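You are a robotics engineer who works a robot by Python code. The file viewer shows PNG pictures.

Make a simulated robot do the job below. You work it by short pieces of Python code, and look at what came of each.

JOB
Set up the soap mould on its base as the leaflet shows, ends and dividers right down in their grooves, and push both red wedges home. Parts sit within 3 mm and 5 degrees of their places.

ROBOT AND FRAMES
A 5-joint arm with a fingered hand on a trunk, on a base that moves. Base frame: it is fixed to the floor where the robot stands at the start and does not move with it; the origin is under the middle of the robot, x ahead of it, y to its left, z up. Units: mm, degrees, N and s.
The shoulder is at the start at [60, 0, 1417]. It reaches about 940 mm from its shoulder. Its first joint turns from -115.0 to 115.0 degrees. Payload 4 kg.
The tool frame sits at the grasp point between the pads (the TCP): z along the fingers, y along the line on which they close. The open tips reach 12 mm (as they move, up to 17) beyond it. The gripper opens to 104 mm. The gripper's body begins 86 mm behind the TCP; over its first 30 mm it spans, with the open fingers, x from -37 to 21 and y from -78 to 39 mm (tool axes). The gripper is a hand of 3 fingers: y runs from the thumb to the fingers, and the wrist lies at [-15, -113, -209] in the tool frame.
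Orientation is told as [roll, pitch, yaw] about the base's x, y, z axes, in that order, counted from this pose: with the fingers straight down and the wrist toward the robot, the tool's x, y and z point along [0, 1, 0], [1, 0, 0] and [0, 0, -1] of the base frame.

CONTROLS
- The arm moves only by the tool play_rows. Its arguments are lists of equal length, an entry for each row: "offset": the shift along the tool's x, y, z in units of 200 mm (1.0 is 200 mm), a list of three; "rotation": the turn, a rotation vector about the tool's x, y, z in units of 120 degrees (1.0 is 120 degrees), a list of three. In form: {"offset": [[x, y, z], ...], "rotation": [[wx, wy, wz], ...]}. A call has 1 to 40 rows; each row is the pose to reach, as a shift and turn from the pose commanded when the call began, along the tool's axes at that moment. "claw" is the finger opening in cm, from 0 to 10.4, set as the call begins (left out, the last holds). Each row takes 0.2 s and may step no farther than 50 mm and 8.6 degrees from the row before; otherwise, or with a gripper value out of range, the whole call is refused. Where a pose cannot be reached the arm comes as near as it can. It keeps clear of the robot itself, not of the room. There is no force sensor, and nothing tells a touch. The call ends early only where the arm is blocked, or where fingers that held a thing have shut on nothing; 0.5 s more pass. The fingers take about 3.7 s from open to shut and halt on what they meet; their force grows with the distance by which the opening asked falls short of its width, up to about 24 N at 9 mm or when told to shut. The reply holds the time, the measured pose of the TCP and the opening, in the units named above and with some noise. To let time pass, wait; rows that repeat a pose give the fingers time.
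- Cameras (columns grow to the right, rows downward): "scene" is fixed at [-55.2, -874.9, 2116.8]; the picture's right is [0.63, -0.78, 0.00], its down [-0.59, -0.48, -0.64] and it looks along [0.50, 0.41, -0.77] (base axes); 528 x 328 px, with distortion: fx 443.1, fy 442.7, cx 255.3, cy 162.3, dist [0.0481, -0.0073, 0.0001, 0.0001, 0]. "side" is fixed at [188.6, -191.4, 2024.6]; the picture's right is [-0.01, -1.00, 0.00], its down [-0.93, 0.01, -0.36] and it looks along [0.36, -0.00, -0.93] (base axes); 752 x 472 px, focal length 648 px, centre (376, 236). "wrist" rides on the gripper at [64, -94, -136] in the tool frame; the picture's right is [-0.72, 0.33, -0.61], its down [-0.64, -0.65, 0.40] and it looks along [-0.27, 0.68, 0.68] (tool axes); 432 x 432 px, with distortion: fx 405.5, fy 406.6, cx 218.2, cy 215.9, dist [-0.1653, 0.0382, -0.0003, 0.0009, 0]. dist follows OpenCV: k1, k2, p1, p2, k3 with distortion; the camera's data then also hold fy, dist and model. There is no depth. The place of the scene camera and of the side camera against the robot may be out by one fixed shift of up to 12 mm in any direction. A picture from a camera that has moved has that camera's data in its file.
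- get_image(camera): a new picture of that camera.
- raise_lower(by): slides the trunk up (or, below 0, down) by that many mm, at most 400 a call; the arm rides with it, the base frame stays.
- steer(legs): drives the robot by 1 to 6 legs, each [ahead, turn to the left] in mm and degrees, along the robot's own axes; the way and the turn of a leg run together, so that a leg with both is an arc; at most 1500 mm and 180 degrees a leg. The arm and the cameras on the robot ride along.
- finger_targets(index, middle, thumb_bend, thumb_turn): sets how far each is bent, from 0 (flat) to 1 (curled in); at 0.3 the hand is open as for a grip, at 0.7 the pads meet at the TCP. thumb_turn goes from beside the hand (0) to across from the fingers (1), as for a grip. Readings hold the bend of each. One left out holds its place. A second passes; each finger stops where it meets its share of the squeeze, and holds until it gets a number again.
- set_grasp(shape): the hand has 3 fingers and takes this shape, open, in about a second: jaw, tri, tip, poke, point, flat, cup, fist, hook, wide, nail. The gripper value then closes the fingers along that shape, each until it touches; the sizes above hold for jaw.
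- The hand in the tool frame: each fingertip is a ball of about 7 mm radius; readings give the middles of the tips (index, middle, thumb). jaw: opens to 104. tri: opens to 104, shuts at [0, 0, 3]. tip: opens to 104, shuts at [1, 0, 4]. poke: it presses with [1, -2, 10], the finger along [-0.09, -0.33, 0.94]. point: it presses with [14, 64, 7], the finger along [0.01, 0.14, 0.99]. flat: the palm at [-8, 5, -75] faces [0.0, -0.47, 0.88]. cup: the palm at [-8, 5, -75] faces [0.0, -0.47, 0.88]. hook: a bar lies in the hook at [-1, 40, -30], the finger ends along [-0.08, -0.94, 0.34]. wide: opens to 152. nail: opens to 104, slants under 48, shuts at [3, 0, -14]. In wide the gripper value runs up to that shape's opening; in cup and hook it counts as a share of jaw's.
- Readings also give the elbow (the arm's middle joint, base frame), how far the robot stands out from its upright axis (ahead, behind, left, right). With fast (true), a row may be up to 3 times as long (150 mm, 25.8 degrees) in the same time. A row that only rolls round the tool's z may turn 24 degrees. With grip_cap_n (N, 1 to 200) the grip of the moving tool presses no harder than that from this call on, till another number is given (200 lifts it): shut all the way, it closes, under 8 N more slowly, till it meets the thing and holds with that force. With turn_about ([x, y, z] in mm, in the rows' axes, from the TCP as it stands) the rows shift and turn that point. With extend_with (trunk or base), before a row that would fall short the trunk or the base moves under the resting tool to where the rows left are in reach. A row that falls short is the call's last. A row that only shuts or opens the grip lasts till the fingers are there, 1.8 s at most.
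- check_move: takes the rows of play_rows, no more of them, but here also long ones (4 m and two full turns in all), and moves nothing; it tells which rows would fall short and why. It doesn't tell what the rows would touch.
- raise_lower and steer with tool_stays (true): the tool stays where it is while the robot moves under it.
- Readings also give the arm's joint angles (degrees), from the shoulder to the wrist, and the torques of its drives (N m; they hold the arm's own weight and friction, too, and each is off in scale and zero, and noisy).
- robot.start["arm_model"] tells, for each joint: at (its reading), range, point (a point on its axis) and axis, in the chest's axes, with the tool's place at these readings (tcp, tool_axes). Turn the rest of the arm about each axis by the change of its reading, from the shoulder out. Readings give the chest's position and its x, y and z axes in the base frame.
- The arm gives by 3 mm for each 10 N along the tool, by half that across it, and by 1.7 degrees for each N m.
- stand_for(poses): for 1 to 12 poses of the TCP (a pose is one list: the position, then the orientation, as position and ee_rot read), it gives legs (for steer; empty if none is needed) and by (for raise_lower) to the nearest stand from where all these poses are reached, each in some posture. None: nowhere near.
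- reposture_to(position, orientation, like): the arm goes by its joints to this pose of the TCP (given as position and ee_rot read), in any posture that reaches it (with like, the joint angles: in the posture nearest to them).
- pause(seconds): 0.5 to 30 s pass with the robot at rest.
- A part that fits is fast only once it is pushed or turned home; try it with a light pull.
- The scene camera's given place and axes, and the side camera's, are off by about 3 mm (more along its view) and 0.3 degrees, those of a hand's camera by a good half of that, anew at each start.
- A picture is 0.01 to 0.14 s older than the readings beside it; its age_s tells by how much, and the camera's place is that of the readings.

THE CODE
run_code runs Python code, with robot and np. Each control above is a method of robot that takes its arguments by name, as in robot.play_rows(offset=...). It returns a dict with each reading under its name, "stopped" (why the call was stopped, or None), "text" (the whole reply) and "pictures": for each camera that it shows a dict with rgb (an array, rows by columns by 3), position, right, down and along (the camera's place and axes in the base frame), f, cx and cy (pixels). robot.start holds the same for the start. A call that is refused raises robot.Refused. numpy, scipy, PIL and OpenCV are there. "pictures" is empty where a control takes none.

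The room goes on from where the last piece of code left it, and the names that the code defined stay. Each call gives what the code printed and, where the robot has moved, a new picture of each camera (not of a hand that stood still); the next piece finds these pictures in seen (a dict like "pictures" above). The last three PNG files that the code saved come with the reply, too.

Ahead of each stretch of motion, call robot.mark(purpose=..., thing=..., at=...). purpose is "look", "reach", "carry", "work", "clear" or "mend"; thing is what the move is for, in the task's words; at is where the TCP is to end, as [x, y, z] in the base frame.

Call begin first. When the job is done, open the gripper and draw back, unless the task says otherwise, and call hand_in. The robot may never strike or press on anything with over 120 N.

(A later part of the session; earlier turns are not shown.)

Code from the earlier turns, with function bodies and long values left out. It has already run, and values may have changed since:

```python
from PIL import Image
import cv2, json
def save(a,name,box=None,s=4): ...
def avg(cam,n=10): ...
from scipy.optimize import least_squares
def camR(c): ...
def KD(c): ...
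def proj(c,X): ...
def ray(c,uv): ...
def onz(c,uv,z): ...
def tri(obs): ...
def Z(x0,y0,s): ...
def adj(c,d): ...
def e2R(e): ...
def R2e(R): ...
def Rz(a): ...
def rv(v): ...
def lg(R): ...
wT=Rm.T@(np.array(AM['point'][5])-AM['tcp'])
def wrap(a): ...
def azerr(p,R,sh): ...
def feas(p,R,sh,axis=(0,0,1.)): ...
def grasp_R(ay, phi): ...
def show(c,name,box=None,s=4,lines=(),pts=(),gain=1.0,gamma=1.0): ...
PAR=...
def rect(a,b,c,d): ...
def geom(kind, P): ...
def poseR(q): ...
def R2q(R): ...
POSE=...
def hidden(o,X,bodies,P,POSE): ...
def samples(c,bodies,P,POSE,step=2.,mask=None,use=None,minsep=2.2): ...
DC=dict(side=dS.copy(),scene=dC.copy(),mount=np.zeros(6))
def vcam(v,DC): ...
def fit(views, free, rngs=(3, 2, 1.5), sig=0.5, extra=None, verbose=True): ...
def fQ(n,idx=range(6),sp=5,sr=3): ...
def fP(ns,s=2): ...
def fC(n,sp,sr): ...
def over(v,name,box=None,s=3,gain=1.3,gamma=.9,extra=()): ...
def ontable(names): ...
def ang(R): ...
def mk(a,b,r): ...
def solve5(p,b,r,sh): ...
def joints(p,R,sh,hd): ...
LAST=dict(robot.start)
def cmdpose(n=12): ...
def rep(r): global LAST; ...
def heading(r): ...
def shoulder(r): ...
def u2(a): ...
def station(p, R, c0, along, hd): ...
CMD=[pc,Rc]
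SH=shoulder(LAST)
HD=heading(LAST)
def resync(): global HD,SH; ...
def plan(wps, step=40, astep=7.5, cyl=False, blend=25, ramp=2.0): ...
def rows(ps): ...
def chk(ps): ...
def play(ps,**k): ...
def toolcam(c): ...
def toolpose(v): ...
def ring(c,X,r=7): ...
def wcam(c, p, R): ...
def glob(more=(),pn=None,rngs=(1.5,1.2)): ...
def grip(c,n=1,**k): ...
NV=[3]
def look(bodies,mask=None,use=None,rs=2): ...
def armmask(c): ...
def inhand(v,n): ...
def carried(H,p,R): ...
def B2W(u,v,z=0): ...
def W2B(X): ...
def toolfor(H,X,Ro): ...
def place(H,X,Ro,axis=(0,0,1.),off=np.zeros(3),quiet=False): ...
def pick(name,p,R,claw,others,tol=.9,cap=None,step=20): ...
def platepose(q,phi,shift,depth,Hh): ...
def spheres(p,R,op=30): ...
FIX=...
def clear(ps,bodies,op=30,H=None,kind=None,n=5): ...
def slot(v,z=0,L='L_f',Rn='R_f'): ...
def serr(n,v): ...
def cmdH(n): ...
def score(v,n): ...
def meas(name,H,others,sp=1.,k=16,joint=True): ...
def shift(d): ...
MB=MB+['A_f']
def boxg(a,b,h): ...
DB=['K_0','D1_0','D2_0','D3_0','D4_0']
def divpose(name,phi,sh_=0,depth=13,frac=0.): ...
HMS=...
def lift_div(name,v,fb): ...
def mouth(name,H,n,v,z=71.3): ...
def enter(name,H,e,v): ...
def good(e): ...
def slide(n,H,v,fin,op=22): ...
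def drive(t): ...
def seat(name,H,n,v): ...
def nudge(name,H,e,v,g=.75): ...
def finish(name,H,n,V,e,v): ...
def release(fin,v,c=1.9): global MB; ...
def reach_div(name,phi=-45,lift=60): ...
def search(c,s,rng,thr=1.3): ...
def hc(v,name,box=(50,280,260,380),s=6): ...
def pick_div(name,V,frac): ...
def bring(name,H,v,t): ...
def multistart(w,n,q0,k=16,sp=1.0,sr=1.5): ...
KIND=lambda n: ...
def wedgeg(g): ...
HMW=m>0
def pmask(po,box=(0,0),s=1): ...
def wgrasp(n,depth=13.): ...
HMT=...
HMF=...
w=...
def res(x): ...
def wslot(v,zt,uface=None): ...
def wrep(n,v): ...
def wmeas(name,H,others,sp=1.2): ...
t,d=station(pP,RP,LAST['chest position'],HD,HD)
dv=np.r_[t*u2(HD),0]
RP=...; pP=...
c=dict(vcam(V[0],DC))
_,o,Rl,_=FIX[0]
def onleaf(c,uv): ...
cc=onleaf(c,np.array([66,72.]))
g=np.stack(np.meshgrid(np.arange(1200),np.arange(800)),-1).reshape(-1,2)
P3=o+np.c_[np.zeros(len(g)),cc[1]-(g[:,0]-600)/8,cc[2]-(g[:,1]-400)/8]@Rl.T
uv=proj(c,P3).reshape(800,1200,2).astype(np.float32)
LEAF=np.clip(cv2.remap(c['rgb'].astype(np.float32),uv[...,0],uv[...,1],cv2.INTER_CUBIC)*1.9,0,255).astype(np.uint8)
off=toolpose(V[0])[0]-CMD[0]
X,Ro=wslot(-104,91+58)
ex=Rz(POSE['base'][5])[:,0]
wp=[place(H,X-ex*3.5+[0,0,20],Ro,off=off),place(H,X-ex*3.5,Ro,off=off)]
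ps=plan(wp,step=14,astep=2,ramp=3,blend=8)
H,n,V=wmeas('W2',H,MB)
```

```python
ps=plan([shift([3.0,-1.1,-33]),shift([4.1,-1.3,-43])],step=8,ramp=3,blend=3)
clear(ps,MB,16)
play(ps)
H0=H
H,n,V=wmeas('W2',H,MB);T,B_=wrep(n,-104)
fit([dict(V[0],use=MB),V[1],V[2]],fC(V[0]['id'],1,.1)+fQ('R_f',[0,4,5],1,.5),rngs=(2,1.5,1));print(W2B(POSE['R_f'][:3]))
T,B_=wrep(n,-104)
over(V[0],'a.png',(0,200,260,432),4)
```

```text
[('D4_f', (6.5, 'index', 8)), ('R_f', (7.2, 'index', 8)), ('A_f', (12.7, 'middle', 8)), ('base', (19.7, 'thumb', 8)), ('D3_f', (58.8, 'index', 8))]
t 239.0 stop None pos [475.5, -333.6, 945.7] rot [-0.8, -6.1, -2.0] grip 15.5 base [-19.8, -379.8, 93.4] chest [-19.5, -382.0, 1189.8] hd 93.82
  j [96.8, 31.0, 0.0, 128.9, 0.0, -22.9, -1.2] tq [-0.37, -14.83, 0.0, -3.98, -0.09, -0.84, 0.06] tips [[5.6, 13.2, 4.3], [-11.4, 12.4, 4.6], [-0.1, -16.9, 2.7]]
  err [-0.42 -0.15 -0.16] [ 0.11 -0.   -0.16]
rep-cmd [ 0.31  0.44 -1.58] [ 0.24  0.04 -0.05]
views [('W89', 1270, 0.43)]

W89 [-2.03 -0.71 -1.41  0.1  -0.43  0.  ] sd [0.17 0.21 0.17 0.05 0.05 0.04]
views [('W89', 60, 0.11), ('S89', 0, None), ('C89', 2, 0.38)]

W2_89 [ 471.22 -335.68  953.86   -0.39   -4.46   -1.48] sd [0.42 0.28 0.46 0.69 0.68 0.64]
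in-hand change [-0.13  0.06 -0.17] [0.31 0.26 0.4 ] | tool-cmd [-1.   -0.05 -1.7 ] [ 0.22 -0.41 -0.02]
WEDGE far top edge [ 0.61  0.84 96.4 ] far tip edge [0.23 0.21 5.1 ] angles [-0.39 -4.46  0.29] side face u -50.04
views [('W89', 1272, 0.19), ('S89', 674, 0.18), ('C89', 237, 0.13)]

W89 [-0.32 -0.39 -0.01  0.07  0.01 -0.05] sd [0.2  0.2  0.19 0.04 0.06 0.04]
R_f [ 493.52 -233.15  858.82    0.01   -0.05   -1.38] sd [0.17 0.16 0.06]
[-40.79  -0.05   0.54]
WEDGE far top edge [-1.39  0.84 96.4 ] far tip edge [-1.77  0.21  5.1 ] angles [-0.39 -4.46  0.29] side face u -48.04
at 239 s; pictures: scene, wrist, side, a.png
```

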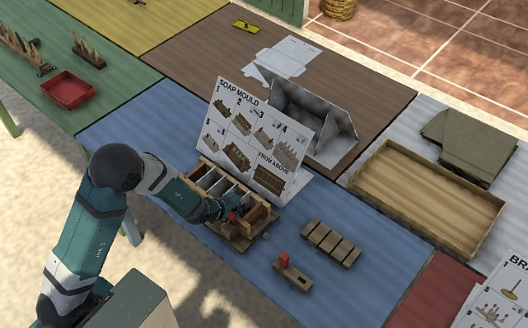

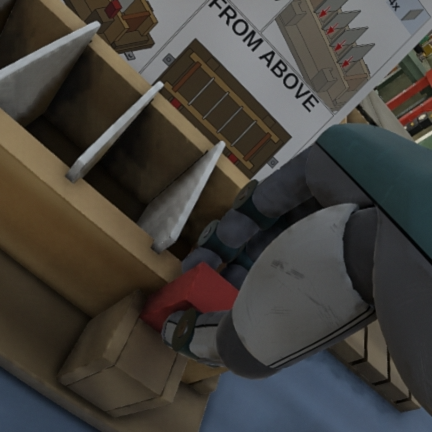

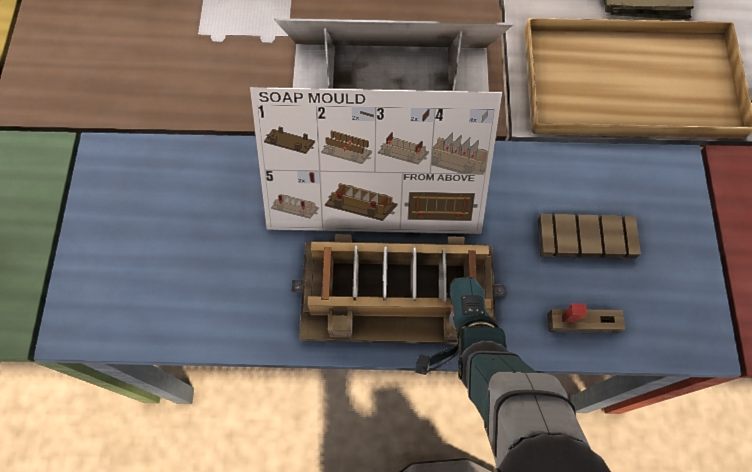

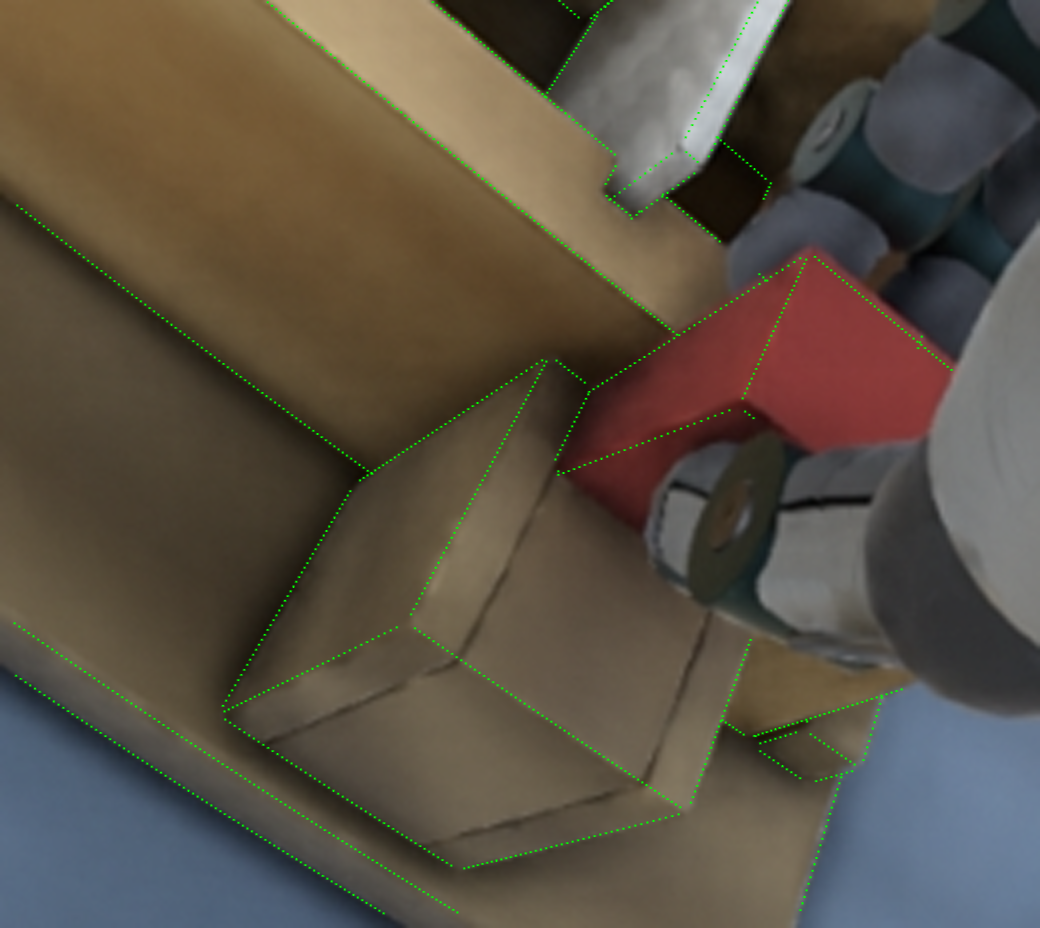

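```python
POSE['W2_f']=carried(H0,*toolpose(V[0]));wrep('W2_f',-104)
off=toolpose(V[0])[0]-CMD[0];print(off)
def presspose(n,h):
    q=POSE[n];a,b,r=ang(CMD[1]);R=solve5(q[:3],46.,0.,SH)
    p=q[:3]+[0,0,7+h]-R@np.array([-2.2,-1.,4.])-off
    return p,solve5(p,46.,0.,SH)
pp_=presspose('W2_f',6);print(pp_[0]-CMD[0])
robot.mark(purpose='reach',thing='top of the first red wedge',at=list(pp_[0]))
ps=[tuple(CMD)]*2+plan([shift([-1,0,18]),pp_],step=10,ramp=1,blend=5)
play(ps,claw=2.9)
grip(0,1,grip_cap_n=200)
MB2=MB+['W2_f']
def wfit(names,vs,mask):
    V=look(MB2,mask=mask)
    fr=fC(V[0]['id'],2,.5)+fQ('R_f',[0,4,5],.7,.4)+fQ('L_f',[0,5],.3,.1)
    fit([dict(v,use=['base','L_f','R_f']) for v in V],fr,rngs=(3,2,1.2),verbose=False)
    for n_ in names: fr+=fQ(n_,[0,1],.7)+fQ(n_,[2],3)+fQ(n_,[3,4,5],sr=.7)
    fit([dict(v,use=['base','L_f','R_f']+names) for v in V],fr,rngs=(3,2,1.5,1))
    for n_,v_ in zip(names,vs): wrep(n_,v_)
    p,R=toolpose(V[0]);print('tool-cmd',p-CMD[0],lg(R@CMD[1].T),'R_f',W2B(POSE['R_f'][:3]),'L_f',W2B(POSE['L_f'][:3]))
    H=inhand(V[0],names[0]);print((np.array(LAST['fingertips'])-H[0])@H[1])
    return V
V=wfit(['W2_f'],[-104],HMS);over(V[0],'a.png',(0,200,260,432),4)
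```

```text
WEDGE far top edge [-0.7   1.21 96.83] far tip edge [-1.29  0.04  5.54] angles [-0.73 -4.32  0.63] side face u -48.04
[-0.33  0.1  -1.09]
[-3.04  0.13 26.65]
t 241.2 stop None pos [474.5, -332.2, 971.7] rot [-0.1, -7.1, -3.0] grip 28.4 base [-19.8, -379.8, 93.4] chest [-19.6, -382.0, 1189.8] hd 93.82
  j [96.8, 26.5, 0.0, 130.6, 0.0, -21.2, -0.1] tq [-0.59, -13.8, -0.6, -4.6, -0.09, -0.75, 0.12] tips [[6.2, 21.3, 3.4], [-12.1, 22.5, 4.0], [0.6, -22.4, 2.2]]
  err [ 1.62  1.12 -0.8 ] [-0.1  -0.1  -0.02]
t 242.9 stop None pos [474.7, -332.2, 971.6] rot [-0.1, -7.1, -2.9] grip 0.2 base [-19.8, -379.8, 93.4] chest [-19.6, -382.0, 1189.8] hd 93.82
  j [96.8, 26.6, 0.0, 130.6, 0.0, -21.2, -0.1] tq [-0.42, -14.23, -0.29, -4.17, -0.08, -0.76, 0.06] tips [[2.6, 3.8, 3.9], [-12.0, 1.0, 2.6], [-1.7, -3.3, 2.2]]
  err [ 1.82  1.12 -0.9 ] [-0.1  -0.1   0.08]
rep-cmd [-0.4   0.91 -2.43] [ 0.01 -0.25  0.01]
views [('W90', 947, 0.12), ('S90', 648, 0.17), ('C90', 186, 0.12)]

W90 [ 0.63  0.26 -0.61 -0.09  0.02 -0.01] sd [0.34 0.41 0.29 0.08 0.09 0.06]
R_f [ 493.57 -233.15  858.82    0.01    0.08   -1.32] sd [0.17 0.17 0.06]
L_f [ 594.09 -236.66  858.95    0.05    0.04  178.19] sd [0.12 0.06]
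W2_f [ 472.05 -335.24  953.87   -0.69   -4.43   -1.25] sd [0.49 0.34 0.67 0.55 0.6  0.62]
WEDGE far top edge [-0.88  1.35 96.41] far tip edge [-1.31  0.25  5.11] angles [-0.69 -4.43  0.53] side face u -47.73
tool-cmd [ 0.63  0.52 -1.54] [-0.08 -0.1  -0.01] R_f [-40.74  -0.05   0.54] L_f [59.85 -0.44  0.67]
[[ 6.78  4.77 13.27]
 [ 3.48 -9.74 14.32]
 [-0.52  0.68 14.6 ]]
at 243 s; pictures: scene, wrist, side, a.png
```

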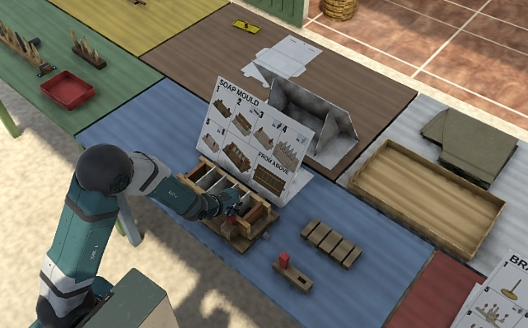

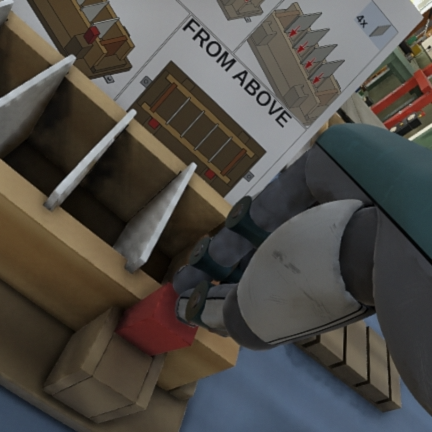

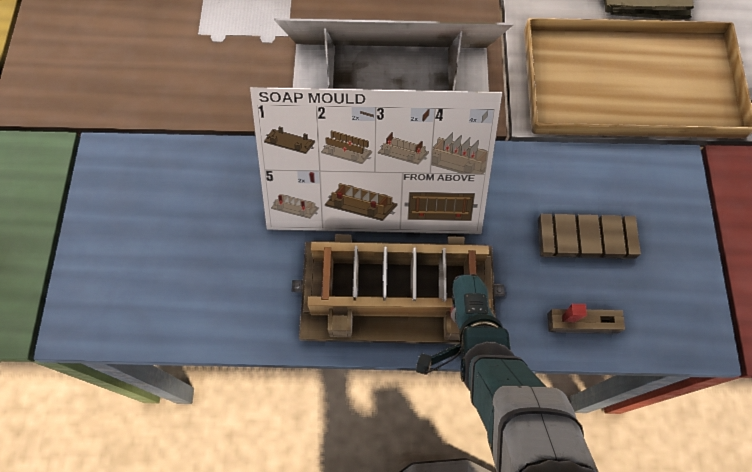

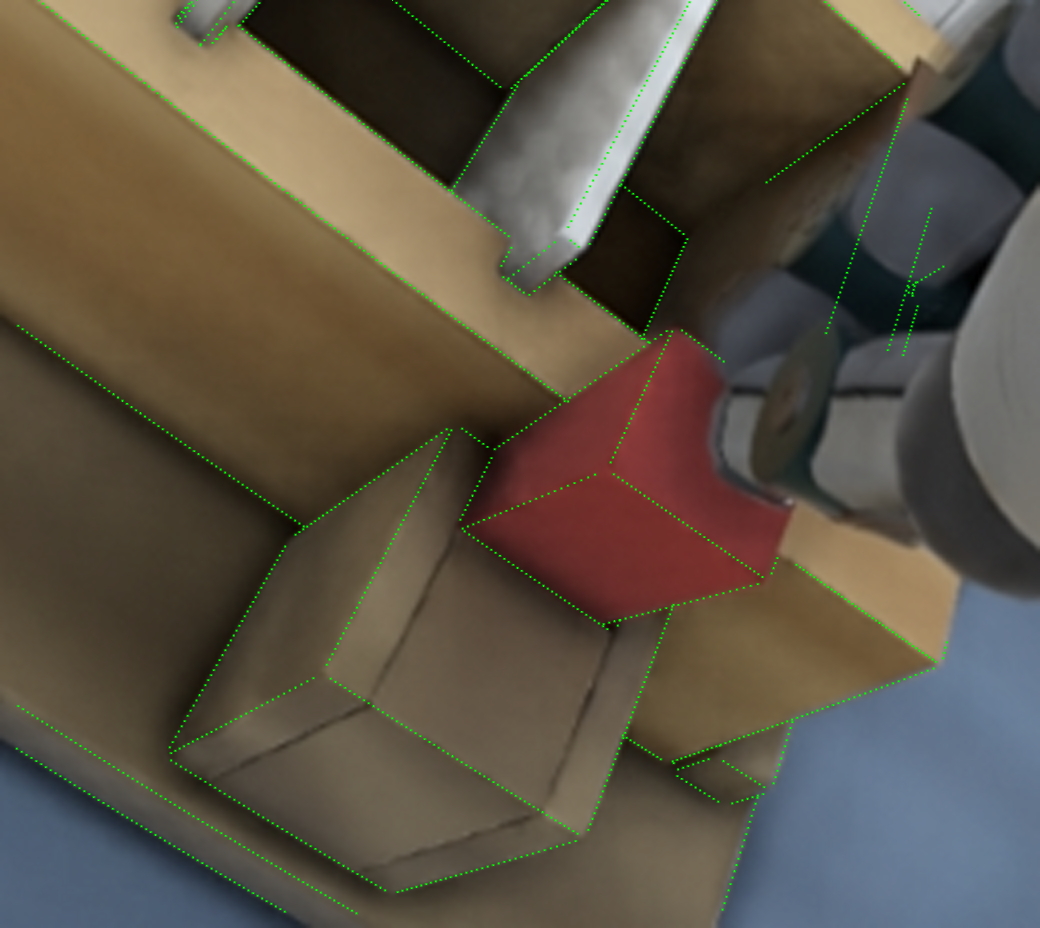

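```python
robot.mark(purpose='work',thing='push the first red wedge home',at=list(CMD[0]+[-3,2,-20]))
tq0=np.array(LAST['joint torques'])
def force():
    dt=np.array(LAST['joint torques'])-tq0;p=np.array(LAST['position']);el=np.array(LAST['elbow']);wr=CMD[0]+CMD[1]@wT
    a=np.r_[u2(ang(CMD[1])[0]),0]
    A=np.array([[(p-x)@a,-(p-x)[2]] for x in (SH,el,wr)]);wts=np.array([1,1.5,5])
    f=np.linalg.lstsq(A*wts[:,None],dt[[1,3,5]]*wts,rcond=None)[0];print('force up, out',f,'per joint',dt[[1,3,5]]/A[:,0]);return f
play([shift([-1.8,1.0,-1.5]),shift([-3,1.8,-4]),shift([-3,1.8,-7]),shift([-2.8,1.8,-10]),shift([-2.6,1.8,-13]),shift([-2.5,1.8,-16])])
force()
V=wfit(['W2_f'],[-104],HMS);over(V[0],'a.png',(0,200,260,432),4)
```

```text
t 244.8 stop None pos [471.0, -331.1, 960.2] rot [0.1, -7.3, -2.9] grip 0.2 base [-19.8, -379.8, 93.4] chest [-19.3, -381.4, 1191.1] hd 93.82
  j [96.7, 28.3, 0.0, 131.0, 0.0, -23.6, 0.1] tq [-0.22, -9.17, -0.36, -1.83, -0.08, 0.41, -0.07] tips [[5.7, 1.8, 3.7], [-10.8, 0.9, 2.8], [-0.7, -2.5, 0.8]]
  err [0.62 0.42 3.7 ] [ 0.08 -0.31 -0.09]
force up, out [ 0.01 -0.  ] per joint [0.01 0.01 0.01]
rep-cmd [-1.27  0.68  3.17] [ 0.1  -0.5  -0.14]
views [('W91', 985, 0.12), ('S91', 622, 0.17), ('C91', 193, 0.13)]

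W91 [ 0.15  0.63  1.44 -0.04 -0.16 -0.09] sd [0.3  0.38 0.27 0.07 0.08 0.05]
R_f [ 494.59 -233.15  858.82    0.01    0.06   -1.69] sd [0.17 0.17 0.06]
L_f [ 594.06 -236.66  858.95    0.05    0.04  178.21] sd [0.12 0.06]
W2_f [ 472.2  -334.98  957.37   -0.65   -4.31   -1.26] sd [0.56 0.38 0.74 0.6  0.63 0.68]
WEDGE far top edge [-1.06  1.61 99.88] far tip edge [-1.67  0.57  8.59] angles [-0.65 -4.31  0.51] side face u -47.41
tool-cmd [0.2  0.67 3.78] [ 0.01 -0.41 -0.16] R_f [-39.72  -0.02   0.54] L_f [59.82 -0.44  0.67]
[[ 0.67  9.73 -0.46]
 [-0.76 -6.75  0.23]
 [-3.96  3.44  2.14]]
at 245 s; pictures: scene, wrist, side, a.png
```

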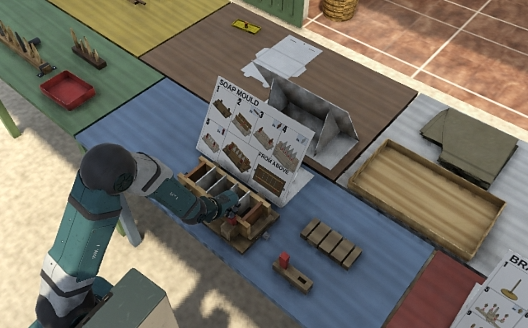

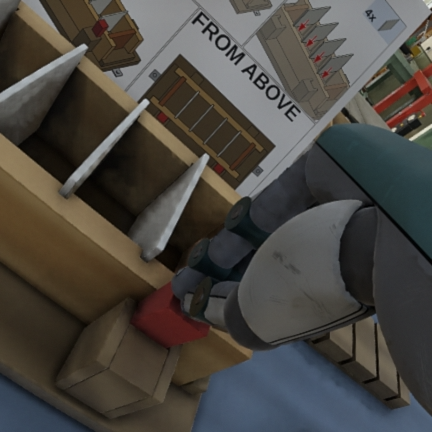

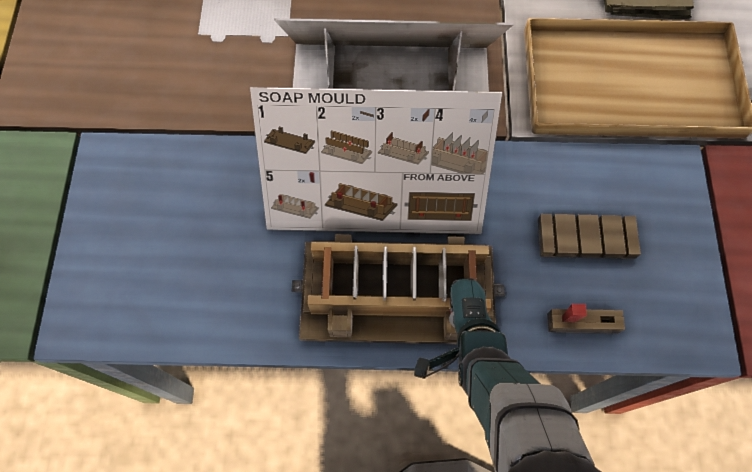

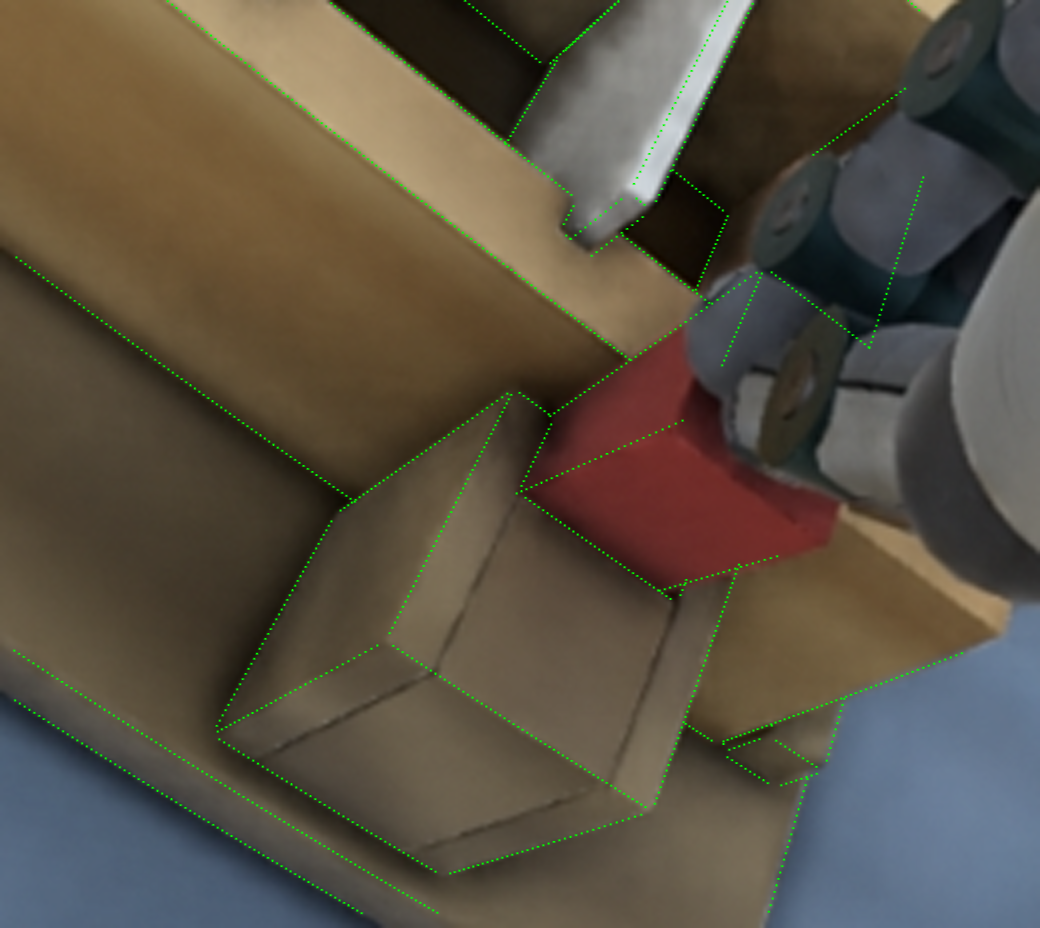

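```python
def force():
    dt=(np.array(LAST['joint torques'])-tq0)*1000;p=np.array(LAST['position']);el=np.array(LAST['elbow']);wr=CMD[0]+CMD[1]@wT
    a=np.r_[u2(ang(CMD[1])[0]),0]
    A=np.array([[(p-x)@a,-(p-x)[2]] for x in (SH,el,wr)]);wts=np.array([1,1.5,5])
    f=np.linalg.lstsq(A*wts[:,None],dt[[1,3,5]]*wts,rcond=None)[0];print('force up, out',f,'per joint',dt[[1,3,5]]/A[:,0]);return f
force()
HMP=pmask([(1040,0),(940,0),(895,70),(890,125),(790,160),(745,220),(745,270),(700,295),(678,330),(690,380),(718,405),(722,450),(790,490),(850,505),(920,540),(970,595),(1040,610)],(0,200),4)|pmask([(258,170),(330,118),(380,122),(432,170),(432,432),(420,425),(392,375),(378,322),(258,356)])|pmask([(235,200),(258,170),(258,200)])
def wcorner(w,n,uv,pt=(-10.5,-11.8,0)):
    c=vcam(w,DC);q=POSE[n]
    s=least_squares(lambda d:np.r_[(proj(c,q[:3]+d+poseR(q)@pt)-uv).ravel(),d[:2]*1.5],np.zeros(3));POSE[n][:3]+=s.x;print(s.x,s.fun)
wcorner(V[0],'W2_f',(np.array([829,542])+.5)/4-.5+[0,200])
V=wfit(['W2_f'],[-104],HMP);over(V[0],'a.png',(0,200,260,432),4)
```

```text
force up, out [11.14 -1.97] per joint [10.23  7.81  8.43]
[ 0.18  0.22 -6.02] [0.12 0.26 0.28 0.33]
rep-cmd [-1.27  0.68  3.17] [ 0.1  -0.5  -0.14]
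views [('W92', 1018, 0.12), ('S92', 569, 0.17), ('C92', 193, 0.13)]

W92 [ 0.17  0.79  1.47 -0.08 -0.15 -0.11] sd [0.29 0.39 0.27 0.07 0.08 0.05]
R_f [ 494.61 -233.15  858.82    0.01    0.04   -1.7 ] sd [0.17 0.17 0.06]
L_f [ 594.06 -236.66  858.95    0.05    0.04  178.22] sd [0.12 0.06]
W2_f [ 472.34 -335.04  951.13   -0.5    -4.37   -1.3 ] sd [0.51 0.35 0.78 0.53 0.61 0.64]
WEDGE far top edge [-0.92  1.54 93.66] far tip edge [-1.44  0.74  2.36] angles [-0.5  -4.37  0.48] side face u -47.41
tool-cmd [0.19 0.74 3.83] [-0.03 -0.4  -0.18] R_f [-39.69  -0.02   0.54] L_f [59.81 -0.44  0.67]
[[ 1.    9.8   5.79]
 [-0.43 -6.67  6.54]
 [-3.64  3.51  8.42]]
at 245 s; pictures: a.png
```

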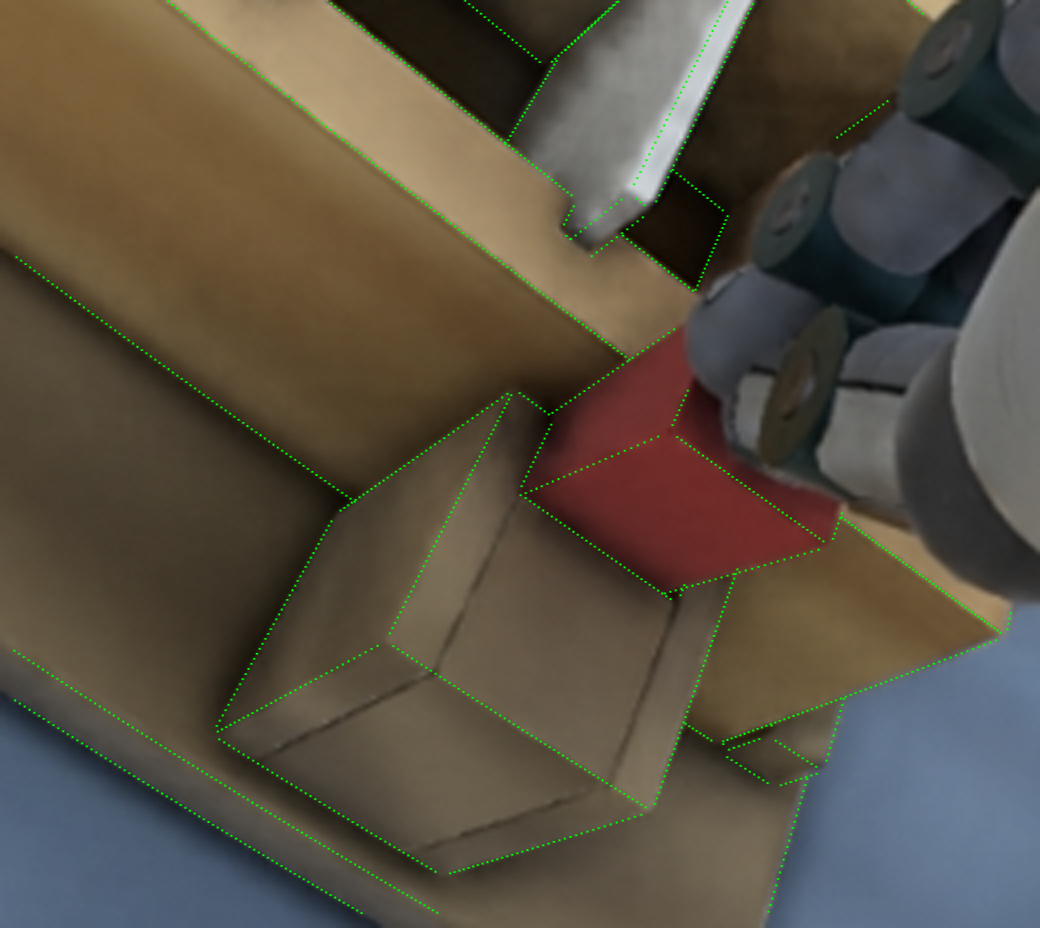

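```python
play([shift([.2,-1.2,-2]),shift([.5,-2,-4.5]),shift([.8,-2.3,-7]),shift([1,-2.4,-9])])
force()
V=wfit(['W2_f'],[-104],HMP);over(V[0],'a.png',(0,200,260,432),4)
```

```text
t 245.9 stop None pos [471.4, -331.5, 960.0] rot [0.1, -7.9, -3.0] grip 0.2 base [-19.9, -379.7, 93.4] chest [-20.8, -381.9, 1191.3] hd 93.83
  j [96.7, 28.7, 0.0, 130.8, 0.0, -24.3, 0.2] tq [0.23, -0.43, -0.2, 3.75, -0.05, 2.73, -0.37] tips [[7.2, 0.5, 2.7], [-10.8, 0.9, 2.8], [-0.7, -2.5, 0.8]]
  err [ 0.02  2.42 12.5 ] [ 0.05 -0.9   0.09]
force up, out [28.23 -1.69] per joint [27.89 26.49 25.28]
rep-cmd [-3.4   1.87  9.67] [ 0.18 -1.06  0.02]
views [('W93', 414, 0.4), ('S93', 580, 0.17), ('C93', 188, 0.12)]

W93 [ 1.59 -2.76 -0.29  0.31  0.58  0.6 ] sd [0.71 0.61 0.79 0.11 0.22 0.09]
R_f [ 494.4  -233.15  858.82    0.01    0.09   -1.84] sd [0.28 0.25 0.08]
L_f [ 594.11 -236.66  858.95    0.05    0.04  178.28] sd [0.13 0.07]
W2_f [ 471.79 -336.26  952.83   -0.98   -4.1    -1.42] sd [0.56 0.43 1.8  0.59 0.66 0.69]
WEDGE far top edge [-0.99  0.28 95.31] far tip edge [-1.94 -1.28  4.02] angles [-0.98 -4.1   0.35] side face u -47.84
tool-cmd [0.49 0.23 3.95] [0.41 0.05 0.61] R_f [-39.91  -0.02   0.54] L_f [59.87 -0.44  0.67]
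[[ 0.68  9.84 -3.84]
 [ 0.75 -8.16 -4.33]
 [-2.56  1.96 -2.27]]
at 246 s; pictures: scene, wrist, side, a.png
```

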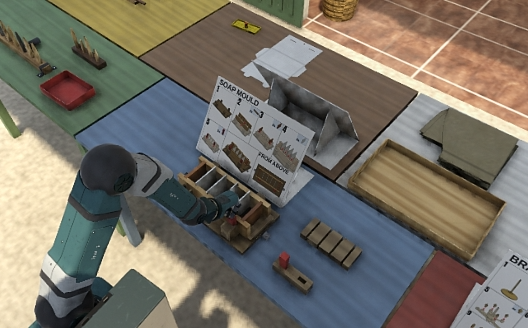

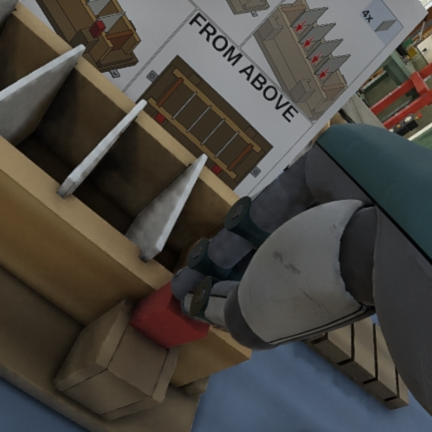

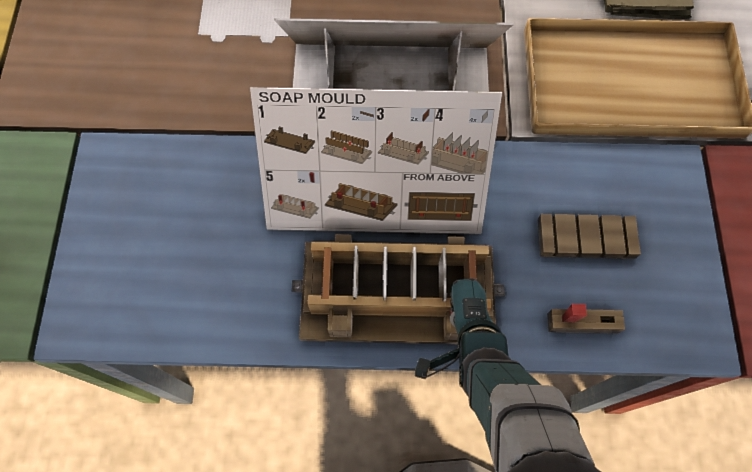

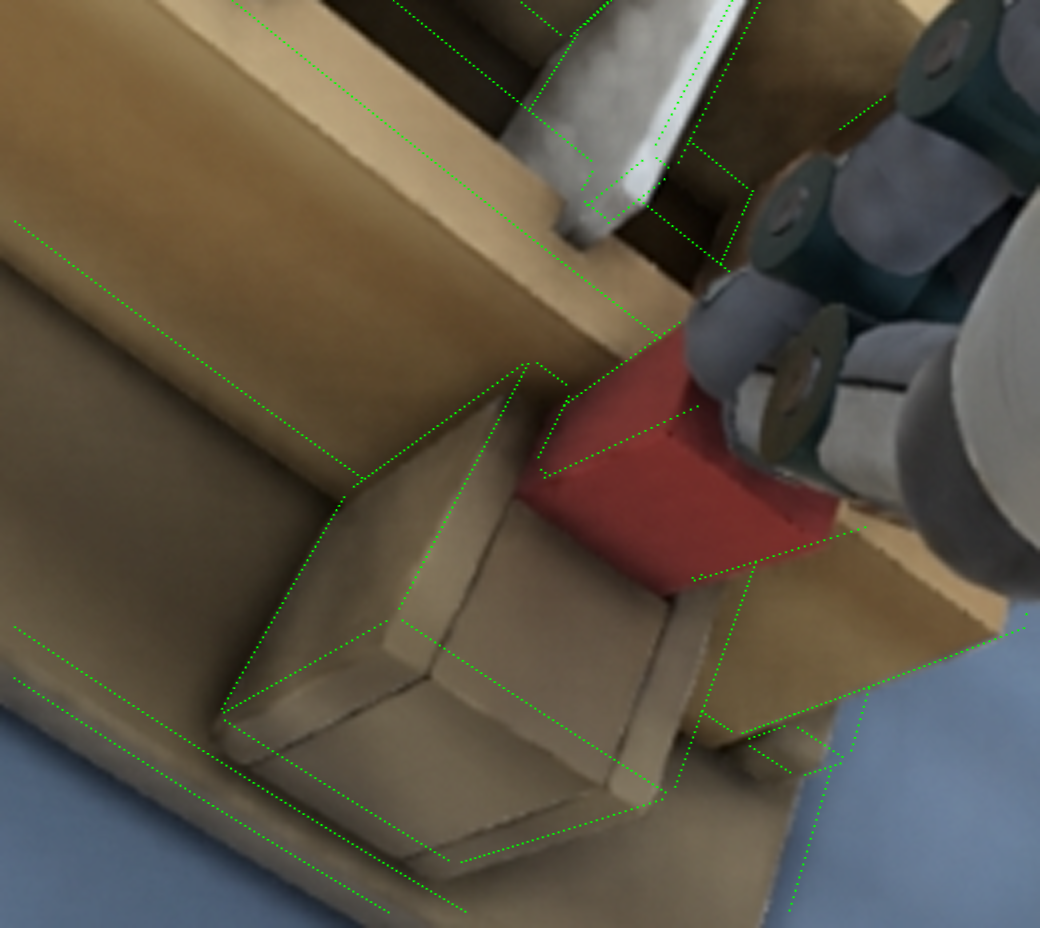

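```python
POSE['R_f']=np.array([494.61,-233.15,858.82,0.01,0.04,-1.7]);POSE['L_f']=np.array([594.06,-236.66,858.95,0.05,0.04,178.22]);POSE['W2_f']=np.array([472.34,-335.04,951.13,-0.5,-4.37,-1.3])
w=V[0]; DC[w['id']][:]=0
DC[w['id']][:]=[-.5,1,5,0,-.4,0]
fit([dict(w,use=['base','L_f','R_f'])],fC(w['id'],4,1),rngs=(5,3,2,1.2))
fit([dict(w,use=['W2_f'])],fQ('W2_f',[0,1],.3)+fQ('W2_f',[2],2),rngs=(2,1.5,1));wrep('W2_f',-104)
robot.mark(purpose='work',thing='light pull on the first red wedge',at=list(POSE['W2_f'][:3]-[0,0,8]))
play([shift([-.3,.5,5]),shift([-.6,1,11]),shift([-.6,1.2,15.5])])
def pinchpose(n,depth):
    q=POSE[n];R=solve5(q[:3],46.,0.,SH)
    p=q[:3]-poseR(q)[:,2]*depth-R@np.array([-2.3,-1.2,3.5])-off
    return p,solve5(p,46.,0.,SH)
pq=pinchpose('W2_f',11.5);print(pq[0]-CMD[0])
ps=[tuple(CMD)]*5+plan([(np.r_[pq[0][:2],CMD[0][2]-5],pq[1]),pq],step=9,ramp=1,blend=3)
if clear(ps,MB,29)>2:
    play(ps,claw=3.0)
    V=wfit(['W2_f'],[-104],HMW|HMT);over(V[0],'a.png',(0,200,260,432),4)
```

```text
views [('W93', 964, 0.12)]

W93 [-0.69  1.42  5.96 -0.08 -0.41 -0.02] sd [0.18 0.36 0.2  0.07 0.05 0.05]
views [('W93', 66, 0.27)]

W2_f [ 472.31 -335.19  951.04   -0.5    -4.37   -1.3 ] sd [0.25 0.19 0.41]
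WEDGE far top edge [-0.93  1.39 93.57] far tip edge [-1.45  0.6   2.27] angles [-0.5  -4.37  0.48] side face u -47.43
t 247.0 stop None pos [470.8, -332.2, 963.4] rot [0.0, -7.1, -2.9] grip 0.2 base [-19.8, -379.8, 93.4] chest [-17.7, -381.3, 1191.1] hd 93.80
  j [96.8, 27.7, 0.0, 131.0, 0.0, -22.7, 0.0] tq [-0.9, -15.02, -0.04, -4.37, -0.11, -0.75, 0.14] tips [[6.6, 1.4, 3.5], [-10.8, 0.9, 2.8], [-1.2, -0.4, 1.8]]
  err [0.02 0.52 0.4 ] [-0.01 -0.1   0.04]
[  3.63  -0.43 -18.71]
[('D4_f', (6.5, 'index', 8)), ('R_f', (6.7, 'index', 8)), ('A_f', (11.9, 'middle', 8)), ('base', (17.1, 'thumb', 8)), ('D3_f', (59.0, 'index', 8))]
t 250.1 stop None pos [475.4, -333.4, 945.3] rot [-0.2, -7.1, -3.0] grip 32.3 base [-19.8, -379.8, 93.4] chest [-17.8, -381.2, 1191.2] hd 93.82
  j [96.9, 31.3, 0.0, 129.6, 0.0, -25.0, -0.1] tq [-0.7, -14.78, 0.14, -3.64, -0.05, -0.83, 0.14] tips [[6.1, 22.5, 3.8], [-11.2, 22.0, 4.2], [0.0, -23.7, 2.1]]
  err [ 1.   -0.25  1.01] [-0.2  -0.09 -0.06]
rep-cmd [ 1.41  0.6  -0.42] [ 0.03 -0.19  0.04]
views [('W94', 903, 0.11), ('S94', 564, 0.17), ('C94', 193, 0.13)]

W94 [ 0.48 -0.06 -0.31 -0.16 -0.02 -0.12] sd [0.27 0.37 0.27 0.07 0.08 0.06]
R_f [ 494.61 -233.15  858.82    0.01    0.04   -1.71] sd [0.17 0.17 0.07]
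L_f [ 594.04 -236.66  858.95    0.05    0.04  178.23] sd [0.12 0.06]
W2_f [ 472.37 -335.42  950.98   -0.25   -4.23   -1.47] sd [0.52 0.33 0.59 0.49 0.51 0.51]
WEDGE far top edge [-0.83  1.14 93.49] far tip edge [-1.57  0.74  2.18] angles [-0.25 -4.23  0.31] side face u -47.45
tool-cmd [ 1.32 -0.28 -0.12] [-0.15 -0.12 -0.1 ] R_f [-39.7   -0.01   0.55] L_f [59.8  -0.44  0.68]
[[ 25.61   7.57  -9.69]
 [ 24.65  -9.71 -10.11]
 [-20.77   2.75 -10.32]]
at 250 s; pictures: scene, wrist, side, a.png
```

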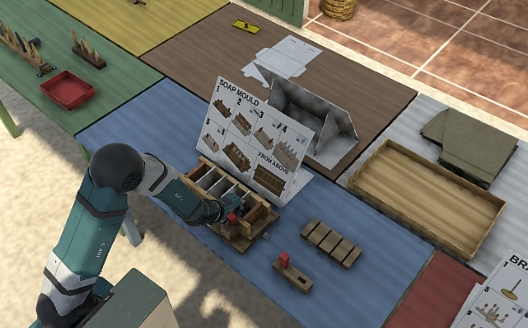

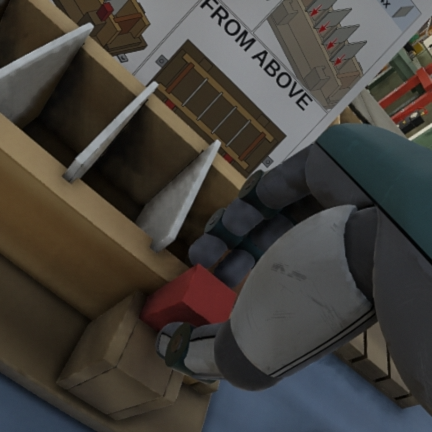

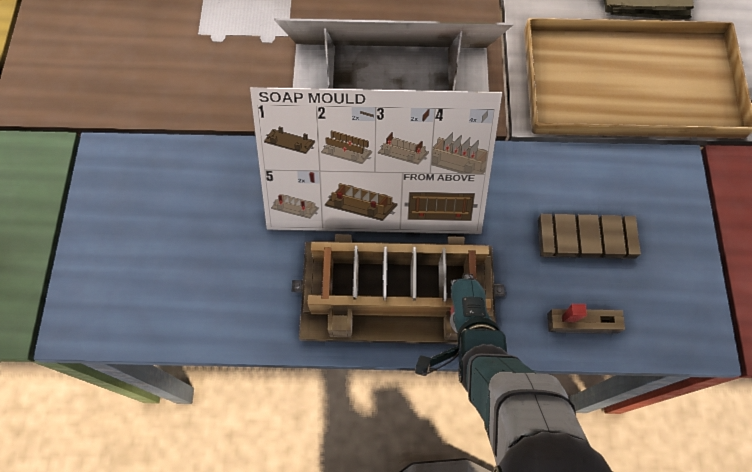

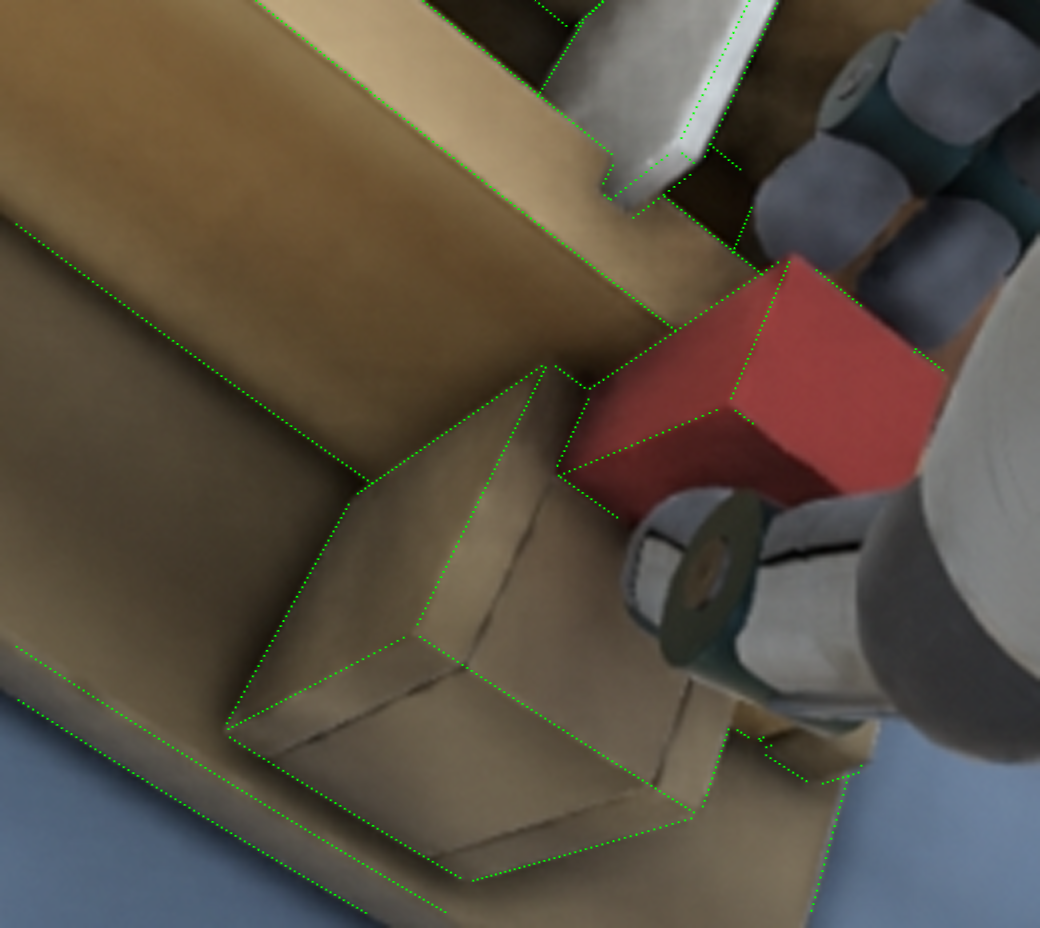

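```python
play([shift([-.8,.4,-.3]),shift([-1.3,.7,-.5])]+[shift([-1.3,.7,-.5])]*2,claw=0,grip_cap_n=7)
tq0=np.array(LAST['joint torques'])
play([shift([0,0,1.5]),shift([0,0,3.2])]);force()
V=wfit(['W2_f'],[-104],HMF);over(V[0],'a.png',(0,200,260,432),4)
```

```text
t 251.3 stop None pos [473.9, -332.9, 942.2] rot [-0.2, -7.1, -3.0] grip 15.2 base [-19.8, -379.8, 93.4] chest [-17.4, -381.2, 1191.2] hd 93.82
  j [96.9, 31.4, 0.0, 129.9, 0.0, -25.4, -0.1] tq [-0.89, -13.72, -0.17, -3.02, -0.11, -0.11, 0.03] tips [[5.9, 15.2, 4.0], [-10.9, 14.9, 4.5], [-0.2, -16.2, 2.6]]
  err [ 0.8  -0.45 -1.59] [-0.2  -0.09 -0.13]
t 251.9 stop None pos [474.2, -332.6, 946.0] rot [-0.1, -7.1, -2.8] grip 12.8 base [-19.8, -379.8, 93.4] chest [-17.4, -381.2, 1191.2] hd 93.81
  j [96.8, 30.9, 0.0, 130.0, 0.0, -25.1, -0.1] tq [-0.01, -13.93, -0.5, -2.81, -0.08, -0.26, 0.06] tips [[6.6, 14.5, 4.1], [-11.0, 15.2, 4.3], [0.2, -16.0, 3.2]]
  err [ 1.1  -0.15 -0.99] [-0.1  -0.1   0.08]
force up, out [-0.92  0.31] per joint [-0.42  0.73 -1.08]
rep-cmd [ 0.1   0.64 -2.12] [ 0.06 -0.21 -0.02]
views [('W95', 950, 0.12), ('S95', 552, 0.17), ('C95', 187, 0.11)]

W95 [ 0.79 -0.29 -1.12 -0.15 -0.03 -0.11] sd [0.28 0.36 0.27 0.07 0.08 0.06]
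R_f [ 494.58 -233.15  858.82    0.01    0.03   -1.72] sd [0.17 0.17 0.06]
L_f [ 594.03 -236.66  858.95    0.05    0.04  178.24] sd [0.12 0.06]
W2_f [ 472.64 -335.05  951.92   -0.41   -4.13   -1.16] sd [0.49 0.35 0.55 0.52 0.52 0.48]
WEDGE far top edge [-0.51  1.57 94.4 ] far tip edge [-1.4   0.92  3.1 ] angles [-0.41 -4.13  0.61] side face u -47.52
tool-cmd [ 0.99 -0.48 -1.77] [-0.12 -0.14 -0.12] R_f [-39.73  -0.01   0.55] L_f [59.79 -0.44  0.68]
[[ 15.82   8.33 -10.08]
 [ 15.96  -9.28 -10.29]
 [-14.88   2.91 -10.8 ]]
at 252 s; pictures: scene, wrist, side, a.png
```

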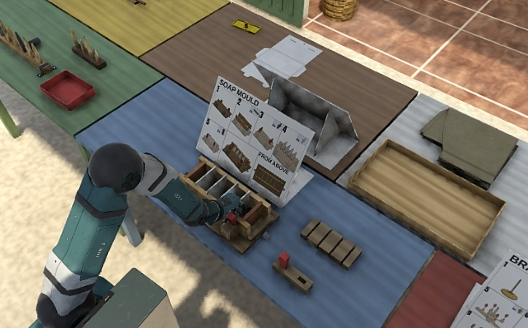

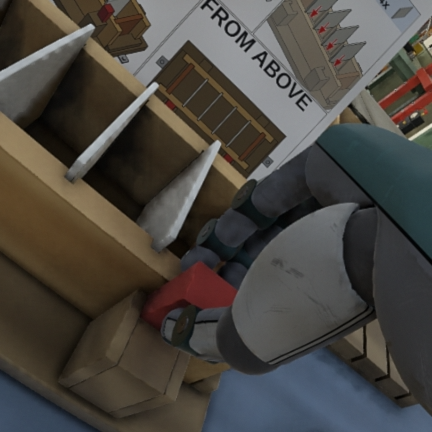

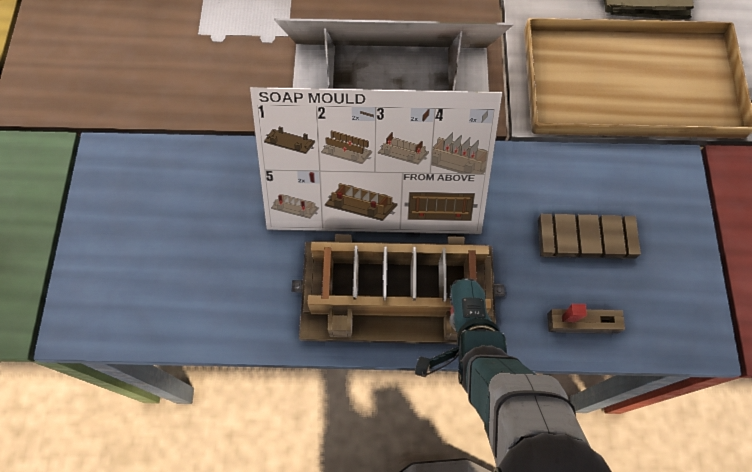

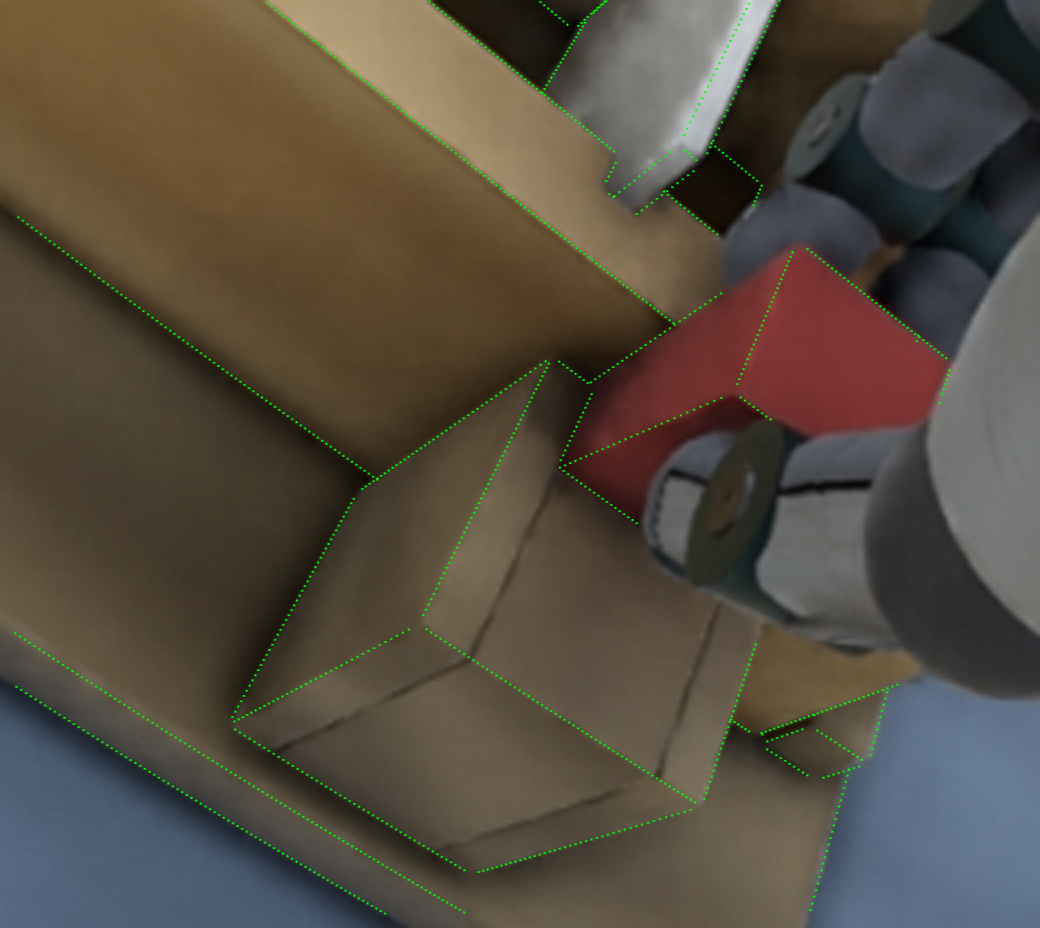

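```python
play([shift([0,0,1.5]),shift([0,0,3.])]);force()
V=wfit(['W2_f'],[-104],HMF);over(V[0],'a.png',(0,200,260,432),4)
```

```text
t 252.6 stop None pos [473.8, -333.1, 948.9] rot [-0.1, -7.1, -2.8] grip 12.3 base [-19.8, -379.8, 93.4] chest [-17.9, -381.2, 1191.2] hd 93.82
  j [96.8, 30.5, 0.0, 130.0, 0.0, -24.5, -0.1] tq [-0.52, -14.77, -0.13, -3.83, -0.08, -0.67, 0.11] tips [[7.1, 12.7, 3.7], [-11.2, 14.5, 4.6], [0.0, -16.8, 3.2]]
  err [ 0.7  -0.65 -1.09] [-0.1  -0.1   0.08]
force up, out [-1.9 -1.1] per joint [-2.11 -2.78 -4.03]
rep-cmd [ 1.    0.54 -2.72] [ 0.   -0.18 -0.05]
views [('W96', 942, 0.11), ('S96', 544, 0.18), ('C96', 190, 0.14)]

W96 [ 0.44 -0.43 -0.6  -0.1   0.04 -0.05] sd [0.27 0.37 0.26 0.07 0.08 0.06]
R_f [ 494.56 -233.15  858.82    0.01    0.1    -1.72] sd [0.17 0.16 0.06]
L_f [ 594.02 -236.66  858.95    0.05    0.04  178.24] sd [0.12 0.06]
W2_f [ 472.58 -335.28  954.35   -0.56   -4.13   -0.88] sd [0.5  0.37 0.57 0.45 0.51 0.51]
WEDGE far top edge [-0.62  1.39 96.83] far tip edge [-1.51  0.49  5.53] angles [-0.56 -4.13  0.89] side face u -47.45
tool-cmd [ 0.94 -0.53 -1.76] [-0.1  -0.05 -0.08] R_f [-39.74  -0.01   0.55] L_f [59.77 -0.44  0.68]
[[ 14.1    9.03  -9.19]
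 [ 15.28  -9.32 -10.1 ]
 [-15.62   3.   -10.22]]
at 253 s; pictures: scene, wrist, side, a.png
```

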